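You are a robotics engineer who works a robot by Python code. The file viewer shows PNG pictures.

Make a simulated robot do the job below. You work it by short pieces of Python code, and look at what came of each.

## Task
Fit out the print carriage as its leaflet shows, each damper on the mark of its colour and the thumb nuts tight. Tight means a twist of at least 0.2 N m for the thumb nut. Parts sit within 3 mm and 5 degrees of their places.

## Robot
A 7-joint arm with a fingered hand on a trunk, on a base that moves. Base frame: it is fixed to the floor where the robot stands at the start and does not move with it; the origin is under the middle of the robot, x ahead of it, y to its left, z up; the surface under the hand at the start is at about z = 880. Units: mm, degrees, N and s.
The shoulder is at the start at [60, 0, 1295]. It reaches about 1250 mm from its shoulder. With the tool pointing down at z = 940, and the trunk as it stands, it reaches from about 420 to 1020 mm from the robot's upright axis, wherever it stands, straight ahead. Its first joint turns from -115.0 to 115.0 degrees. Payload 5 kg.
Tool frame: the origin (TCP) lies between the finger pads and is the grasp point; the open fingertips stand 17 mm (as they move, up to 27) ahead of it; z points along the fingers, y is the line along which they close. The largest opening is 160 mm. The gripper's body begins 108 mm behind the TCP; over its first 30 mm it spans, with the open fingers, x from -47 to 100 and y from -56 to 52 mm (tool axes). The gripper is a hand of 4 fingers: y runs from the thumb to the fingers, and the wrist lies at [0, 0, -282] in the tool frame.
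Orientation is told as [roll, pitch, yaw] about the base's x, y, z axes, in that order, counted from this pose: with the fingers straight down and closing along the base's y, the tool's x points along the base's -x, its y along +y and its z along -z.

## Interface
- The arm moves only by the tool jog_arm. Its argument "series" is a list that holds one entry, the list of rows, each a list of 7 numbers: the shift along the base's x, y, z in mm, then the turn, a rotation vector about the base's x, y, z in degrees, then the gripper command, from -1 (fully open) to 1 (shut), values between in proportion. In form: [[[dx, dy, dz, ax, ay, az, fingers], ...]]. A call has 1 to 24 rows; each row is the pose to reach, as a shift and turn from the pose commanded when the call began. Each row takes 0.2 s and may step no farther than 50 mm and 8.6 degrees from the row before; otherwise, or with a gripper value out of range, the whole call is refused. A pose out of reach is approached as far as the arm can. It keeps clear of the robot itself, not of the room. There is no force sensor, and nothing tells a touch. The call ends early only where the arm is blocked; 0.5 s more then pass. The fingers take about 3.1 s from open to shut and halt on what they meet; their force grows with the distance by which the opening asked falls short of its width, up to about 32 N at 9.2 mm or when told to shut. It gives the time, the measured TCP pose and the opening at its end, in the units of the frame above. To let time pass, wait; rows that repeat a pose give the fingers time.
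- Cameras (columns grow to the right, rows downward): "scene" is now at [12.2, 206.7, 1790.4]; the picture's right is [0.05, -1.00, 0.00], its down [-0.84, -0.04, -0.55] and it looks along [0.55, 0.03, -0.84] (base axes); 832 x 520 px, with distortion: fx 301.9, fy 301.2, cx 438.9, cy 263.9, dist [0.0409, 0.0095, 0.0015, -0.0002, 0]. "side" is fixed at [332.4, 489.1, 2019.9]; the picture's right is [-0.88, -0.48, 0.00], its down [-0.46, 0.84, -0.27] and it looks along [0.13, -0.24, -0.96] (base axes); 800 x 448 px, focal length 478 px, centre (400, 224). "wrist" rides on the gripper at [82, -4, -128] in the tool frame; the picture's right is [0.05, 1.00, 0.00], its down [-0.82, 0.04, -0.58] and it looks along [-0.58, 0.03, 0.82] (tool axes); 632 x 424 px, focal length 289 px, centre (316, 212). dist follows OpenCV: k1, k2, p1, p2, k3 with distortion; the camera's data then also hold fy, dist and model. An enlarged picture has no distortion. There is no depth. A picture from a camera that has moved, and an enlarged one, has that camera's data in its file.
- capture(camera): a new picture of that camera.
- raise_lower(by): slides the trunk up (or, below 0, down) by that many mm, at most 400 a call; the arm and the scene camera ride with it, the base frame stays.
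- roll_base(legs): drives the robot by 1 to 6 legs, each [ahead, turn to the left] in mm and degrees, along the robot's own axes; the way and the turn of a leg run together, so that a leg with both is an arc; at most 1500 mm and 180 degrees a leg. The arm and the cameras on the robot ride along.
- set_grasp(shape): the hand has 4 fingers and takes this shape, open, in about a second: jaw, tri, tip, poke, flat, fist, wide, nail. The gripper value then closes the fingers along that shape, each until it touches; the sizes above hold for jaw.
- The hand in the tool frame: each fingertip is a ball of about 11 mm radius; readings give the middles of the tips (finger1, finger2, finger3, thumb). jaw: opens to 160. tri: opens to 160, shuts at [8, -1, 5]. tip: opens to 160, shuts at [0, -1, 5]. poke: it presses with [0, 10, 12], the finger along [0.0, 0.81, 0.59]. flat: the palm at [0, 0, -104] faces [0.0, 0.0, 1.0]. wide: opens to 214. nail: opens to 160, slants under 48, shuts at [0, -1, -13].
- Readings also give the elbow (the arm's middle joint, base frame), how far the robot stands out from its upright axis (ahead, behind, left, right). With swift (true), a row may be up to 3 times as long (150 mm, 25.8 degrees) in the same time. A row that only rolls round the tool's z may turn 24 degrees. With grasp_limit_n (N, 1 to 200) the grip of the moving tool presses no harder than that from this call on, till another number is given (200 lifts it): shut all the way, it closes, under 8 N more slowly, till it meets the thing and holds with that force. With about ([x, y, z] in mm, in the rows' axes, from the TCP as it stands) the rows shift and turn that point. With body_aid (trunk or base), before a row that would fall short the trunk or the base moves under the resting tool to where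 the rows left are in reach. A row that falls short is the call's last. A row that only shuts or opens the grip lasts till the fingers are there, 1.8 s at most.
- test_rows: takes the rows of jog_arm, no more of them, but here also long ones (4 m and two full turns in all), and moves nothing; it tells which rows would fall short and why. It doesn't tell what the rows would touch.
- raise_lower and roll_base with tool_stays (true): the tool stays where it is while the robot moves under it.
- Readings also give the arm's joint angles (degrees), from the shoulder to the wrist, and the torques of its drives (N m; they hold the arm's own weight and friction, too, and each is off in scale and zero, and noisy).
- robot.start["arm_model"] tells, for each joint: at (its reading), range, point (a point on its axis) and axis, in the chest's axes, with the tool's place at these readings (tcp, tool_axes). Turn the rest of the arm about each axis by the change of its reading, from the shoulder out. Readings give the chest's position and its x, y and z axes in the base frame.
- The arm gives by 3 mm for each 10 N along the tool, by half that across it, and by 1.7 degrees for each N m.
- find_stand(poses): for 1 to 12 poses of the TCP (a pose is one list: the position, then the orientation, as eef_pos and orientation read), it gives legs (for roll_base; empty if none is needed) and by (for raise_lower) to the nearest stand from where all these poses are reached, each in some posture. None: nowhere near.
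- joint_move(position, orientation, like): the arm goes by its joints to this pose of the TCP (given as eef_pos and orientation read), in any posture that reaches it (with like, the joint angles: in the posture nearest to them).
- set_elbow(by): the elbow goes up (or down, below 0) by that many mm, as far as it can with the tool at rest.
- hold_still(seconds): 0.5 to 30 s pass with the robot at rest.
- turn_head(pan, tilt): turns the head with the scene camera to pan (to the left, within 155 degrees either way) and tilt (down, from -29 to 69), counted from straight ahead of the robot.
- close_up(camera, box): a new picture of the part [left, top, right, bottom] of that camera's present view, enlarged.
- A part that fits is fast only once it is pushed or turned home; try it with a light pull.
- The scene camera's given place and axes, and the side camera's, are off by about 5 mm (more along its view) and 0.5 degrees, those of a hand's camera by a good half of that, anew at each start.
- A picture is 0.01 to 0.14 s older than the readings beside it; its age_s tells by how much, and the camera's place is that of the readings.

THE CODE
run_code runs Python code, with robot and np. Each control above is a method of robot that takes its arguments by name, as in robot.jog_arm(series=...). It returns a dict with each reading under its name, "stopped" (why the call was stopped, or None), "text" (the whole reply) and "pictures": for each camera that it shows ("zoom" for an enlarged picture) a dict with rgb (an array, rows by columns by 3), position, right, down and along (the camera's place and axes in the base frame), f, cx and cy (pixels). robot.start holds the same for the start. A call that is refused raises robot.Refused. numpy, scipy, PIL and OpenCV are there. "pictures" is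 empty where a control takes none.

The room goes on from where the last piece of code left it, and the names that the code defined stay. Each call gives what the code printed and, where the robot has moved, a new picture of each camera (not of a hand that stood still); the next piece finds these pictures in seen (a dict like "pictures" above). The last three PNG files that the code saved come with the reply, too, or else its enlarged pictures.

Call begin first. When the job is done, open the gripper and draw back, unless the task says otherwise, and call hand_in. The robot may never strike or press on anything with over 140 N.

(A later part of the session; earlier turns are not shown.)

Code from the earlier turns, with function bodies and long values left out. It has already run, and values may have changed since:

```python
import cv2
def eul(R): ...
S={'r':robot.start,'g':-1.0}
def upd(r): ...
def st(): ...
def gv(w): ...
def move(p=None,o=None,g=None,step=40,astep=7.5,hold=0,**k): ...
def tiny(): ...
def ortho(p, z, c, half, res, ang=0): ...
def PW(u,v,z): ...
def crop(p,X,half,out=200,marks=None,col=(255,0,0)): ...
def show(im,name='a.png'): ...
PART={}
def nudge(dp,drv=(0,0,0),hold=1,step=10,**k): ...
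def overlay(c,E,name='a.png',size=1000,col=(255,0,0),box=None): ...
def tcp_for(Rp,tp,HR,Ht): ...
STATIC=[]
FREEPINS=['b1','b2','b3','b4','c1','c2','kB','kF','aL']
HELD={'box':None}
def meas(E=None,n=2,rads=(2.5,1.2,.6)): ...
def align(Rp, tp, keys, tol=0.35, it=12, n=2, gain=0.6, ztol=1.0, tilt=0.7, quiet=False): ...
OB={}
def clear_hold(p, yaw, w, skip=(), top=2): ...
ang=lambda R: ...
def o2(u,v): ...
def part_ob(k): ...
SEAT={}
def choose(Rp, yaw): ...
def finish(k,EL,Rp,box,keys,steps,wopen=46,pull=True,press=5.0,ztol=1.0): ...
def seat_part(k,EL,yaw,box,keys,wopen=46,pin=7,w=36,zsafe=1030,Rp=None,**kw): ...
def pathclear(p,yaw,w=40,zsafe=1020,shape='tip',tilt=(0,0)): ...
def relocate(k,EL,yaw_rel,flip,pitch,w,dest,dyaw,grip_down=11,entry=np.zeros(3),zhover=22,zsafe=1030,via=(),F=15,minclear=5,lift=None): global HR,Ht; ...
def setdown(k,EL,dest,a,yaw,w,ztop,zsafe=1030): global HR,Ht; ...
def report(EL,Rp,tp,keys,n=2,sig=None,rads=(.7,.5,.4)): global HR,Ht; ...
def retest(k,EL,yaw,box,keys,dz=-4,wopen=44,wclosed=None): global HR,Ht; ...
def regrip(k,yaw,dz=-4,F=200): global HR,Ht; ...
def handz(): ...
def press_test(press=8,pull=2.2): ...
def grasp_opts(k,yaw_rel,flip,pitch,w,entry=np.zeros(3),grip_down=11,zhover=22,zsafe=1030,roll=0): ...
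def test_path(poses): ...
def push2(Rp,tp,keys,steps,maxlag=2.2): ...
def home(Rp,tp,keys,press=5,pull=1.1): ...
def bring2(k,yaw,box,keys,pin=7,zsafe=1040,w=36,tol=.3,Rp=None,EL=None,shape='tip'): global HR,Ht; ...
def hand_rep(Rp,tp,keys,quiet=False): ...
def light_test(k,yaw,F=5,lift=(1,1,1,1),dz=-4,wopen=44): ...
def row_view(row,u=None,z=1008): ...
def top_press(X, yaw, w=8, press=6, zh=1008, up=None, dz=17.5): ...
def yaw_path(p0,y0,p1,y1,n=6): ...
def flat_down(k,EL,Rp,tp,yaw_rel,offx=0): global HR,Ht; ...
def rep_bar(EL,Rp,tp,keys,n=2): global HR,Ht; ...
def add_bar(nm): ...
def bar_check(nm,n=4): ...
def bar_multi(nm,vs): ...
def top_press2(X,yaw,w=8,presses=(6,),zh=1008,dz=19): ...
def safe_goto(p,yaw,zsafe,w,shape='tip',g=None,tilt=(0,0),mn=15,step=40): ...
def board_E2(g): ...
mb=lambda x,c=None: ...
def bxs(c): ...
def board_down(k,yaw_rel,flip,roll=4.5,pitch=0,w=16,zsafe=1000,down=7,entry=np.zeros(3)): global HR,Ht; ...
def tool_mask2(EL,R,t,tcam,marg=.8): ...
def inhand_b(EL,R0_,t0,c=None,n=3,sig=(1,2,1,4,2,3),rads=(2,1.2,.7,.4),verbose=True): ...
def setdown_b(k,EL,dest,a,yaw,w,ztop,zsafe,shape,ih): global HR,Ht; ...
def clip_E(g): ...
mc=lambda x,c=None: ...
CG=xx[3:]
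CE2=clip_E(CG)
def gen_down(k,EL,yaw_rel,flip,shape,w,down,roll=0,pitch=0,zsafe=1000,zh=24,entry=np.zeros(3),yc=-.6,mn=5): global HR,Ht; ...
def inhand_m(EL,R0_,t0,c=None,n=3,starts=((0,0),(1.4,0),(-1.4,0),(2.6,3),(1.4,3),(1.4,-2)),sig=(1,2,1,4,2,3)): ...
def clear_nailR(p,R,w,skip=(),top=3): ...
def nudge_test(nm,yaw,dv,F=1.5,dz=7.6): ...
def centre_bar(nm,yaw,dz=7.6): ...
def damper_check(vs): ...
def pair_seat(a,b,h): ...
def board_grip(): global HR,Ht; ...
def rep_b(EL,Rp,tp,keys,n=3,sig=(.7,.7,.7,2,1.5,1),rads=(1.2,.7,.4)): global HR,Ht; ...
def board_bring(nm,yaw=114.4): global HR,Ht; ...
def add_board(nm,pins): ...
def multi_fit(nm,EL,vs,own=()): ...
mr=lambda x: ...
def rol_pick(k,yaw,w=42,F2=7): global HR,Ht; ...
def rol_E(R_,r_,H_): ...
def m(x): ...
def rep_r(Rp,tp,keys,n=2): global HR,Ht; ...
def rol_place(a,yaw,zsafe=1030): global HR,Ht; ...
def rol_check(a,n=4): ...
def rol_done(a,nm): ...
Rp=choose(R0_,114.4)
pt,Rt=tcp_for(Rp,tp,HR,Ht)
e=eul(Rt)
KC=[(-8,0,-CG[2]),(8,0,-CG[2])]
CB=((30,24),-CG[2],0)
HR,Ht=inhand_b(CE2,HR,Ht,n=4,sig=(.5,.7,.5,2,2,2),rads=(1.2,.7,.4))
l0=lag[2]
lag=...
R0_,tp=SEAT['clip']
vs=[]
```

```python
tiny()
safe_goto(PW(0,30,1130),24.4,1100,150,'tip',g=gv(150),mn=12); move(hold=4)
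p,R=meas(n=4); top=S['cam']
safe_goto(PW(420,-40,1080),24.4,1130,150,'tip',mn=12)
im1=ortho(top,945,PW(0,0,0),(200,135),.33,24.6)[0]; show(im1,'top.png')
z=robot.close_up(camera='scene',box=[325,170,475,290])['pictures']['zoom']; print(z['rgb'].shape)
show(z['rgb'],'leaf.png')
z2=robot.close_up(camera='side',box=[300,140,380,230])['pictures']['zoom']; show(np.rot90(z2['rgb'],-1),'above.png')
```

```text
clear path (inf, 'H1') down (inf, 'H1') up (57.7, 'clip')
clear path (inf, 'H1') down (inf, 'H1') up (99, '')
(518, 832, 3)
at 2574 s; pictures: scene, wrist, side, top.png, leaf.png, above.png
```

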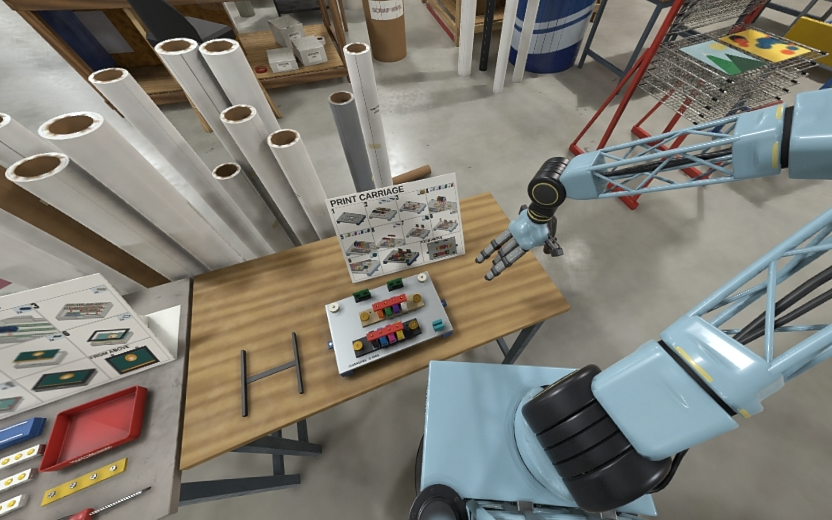

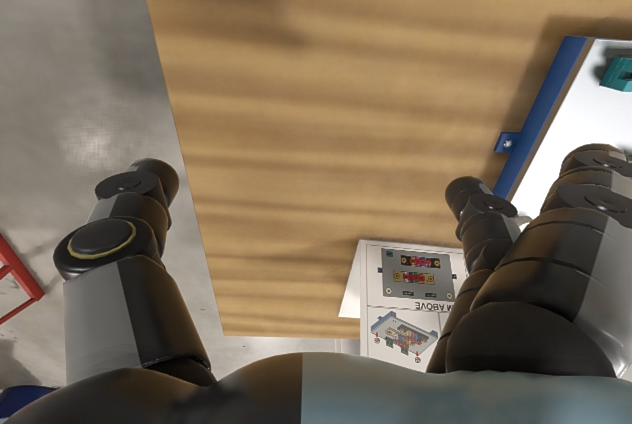

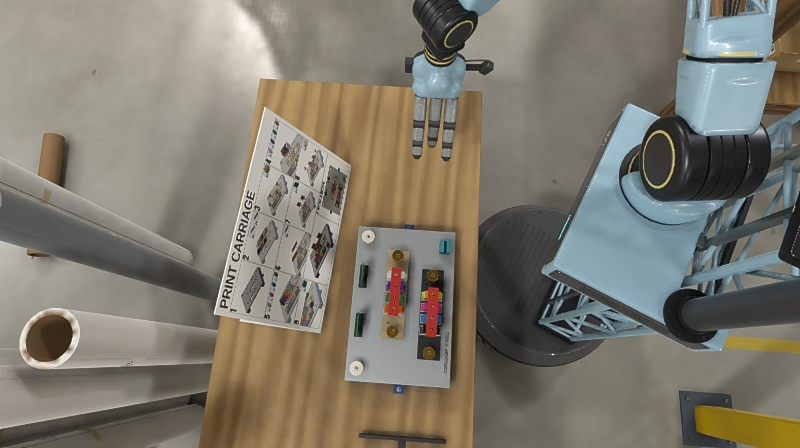

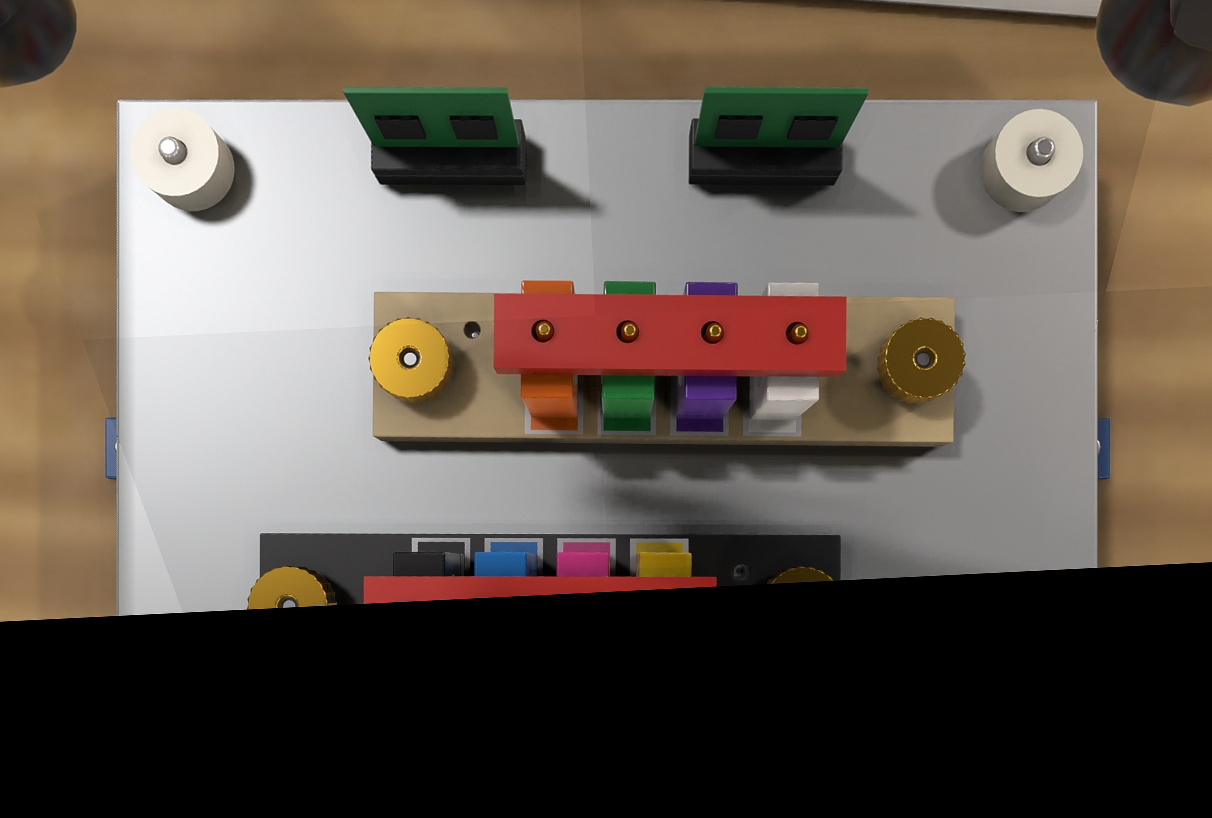

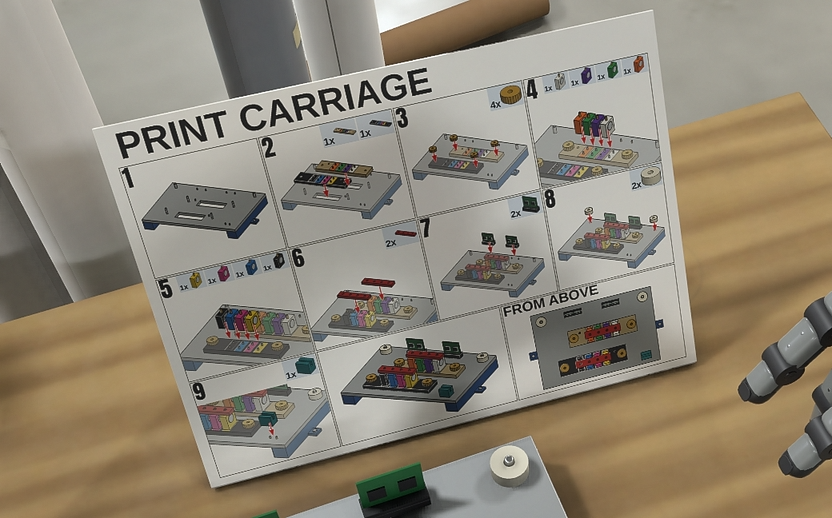

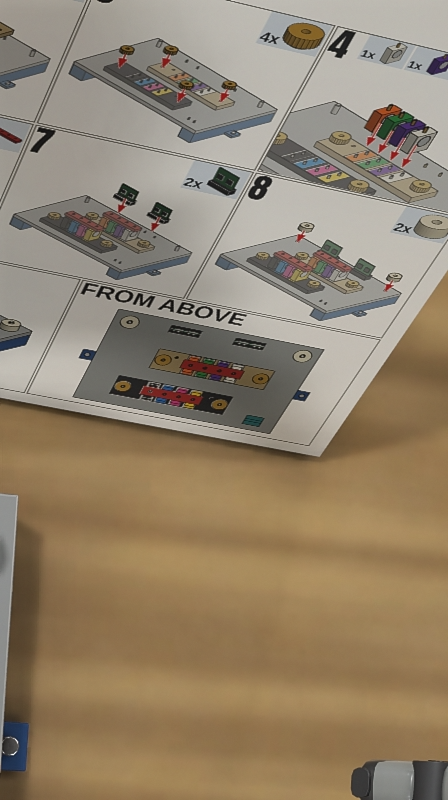

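```python
move(g=-1,hold=4); upd(robot.hold_still(seconds=3)); st()
z=robot.close_up(camera='side',box=[290,215,510,400])['pictures']['zoom']; a=np.rot90(z['rgb'],-1)
z=robot.close_up(camera='side',box=[340,222,466,392])['pictures']['zoom']
P=ortho(dict(z),945,PW(0,0,0),(200,135),.36,24.6)[0] if False else np.rot90(z['rgb'],-1)
show(cv2.resize(np.ascontiguousarray(P),None,fx=1.8,fy=1.8,interpolation=cv2.INTER_CUBIC),'final_top.png')
z=robot.close_up(camera='scene',box=[320,265,465,380])['pictures']['zoom']; show(z['rgb'],'final_scene.png')
z=robot.close_up(camera='wrist',box=[365,240,470,315])['pictures']['zoom']; show(np.rot90(z['rgb'],2),'above.png')
```

```text
t 2578.1 pos [518.8, -12.6, 1079.2] ori [0.1, 0.2, 24.4] w 159.5 q [59.4, 50.4, 72.6, 133.2, -67.1, 53.0, -54.8] tq [-2.52, -24.05, 16.3, -5.59, 0.46, -0.18, -0.36]
at 2578 s; pictures: scene, wrist, side, final_top.png, final_scene.png, above.png
```

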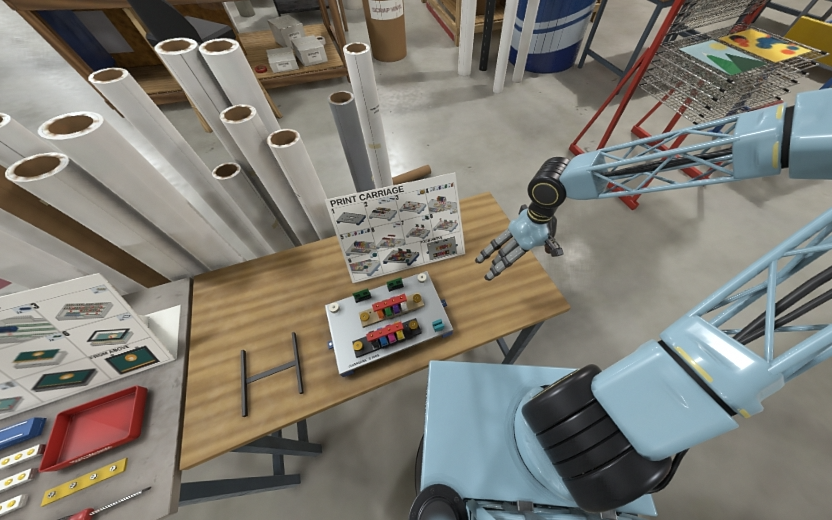

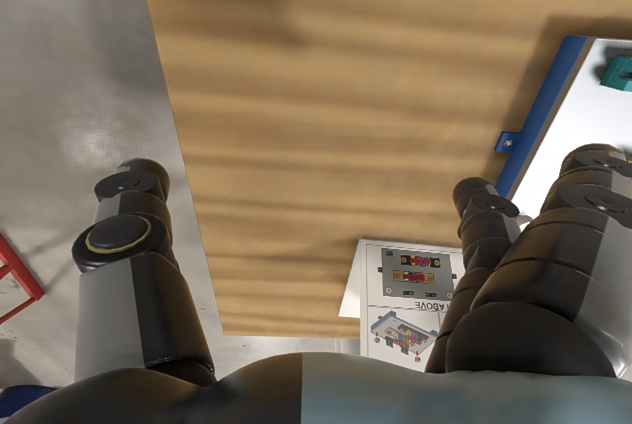

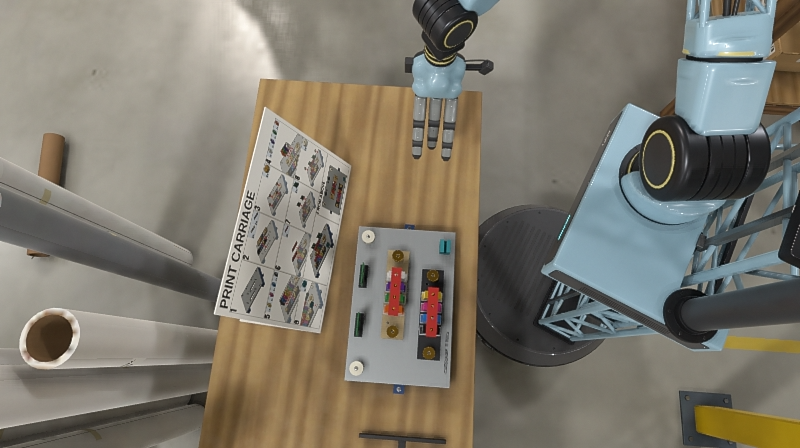

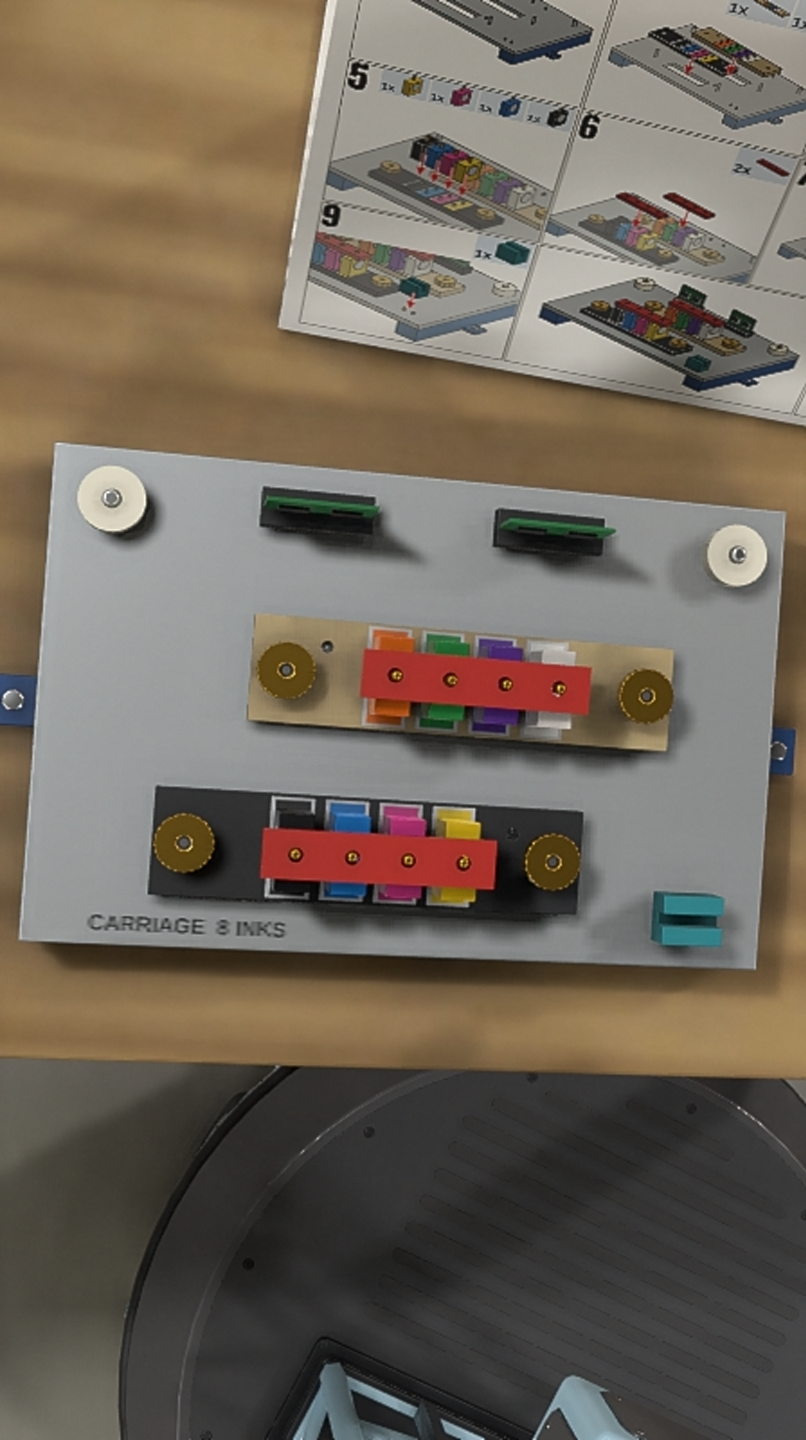

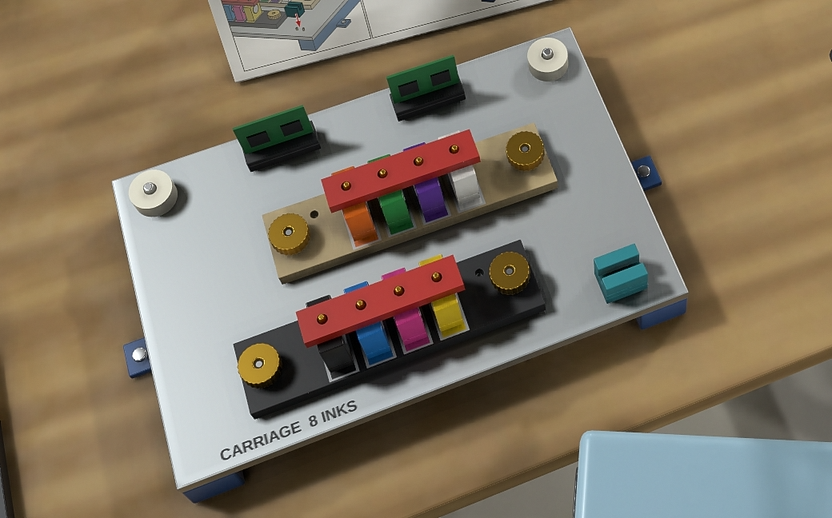

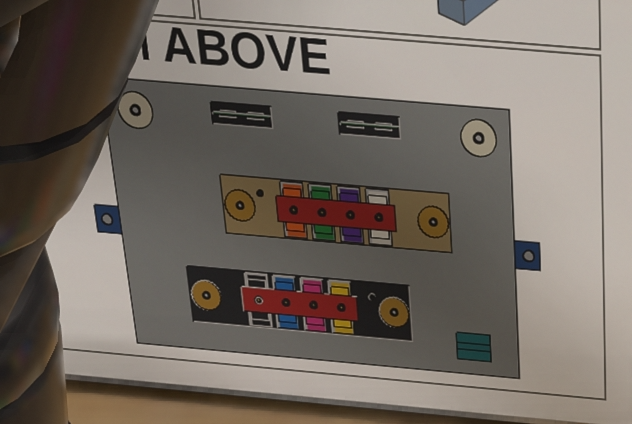

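Request:
hand_in()

```text
Handed in.
```

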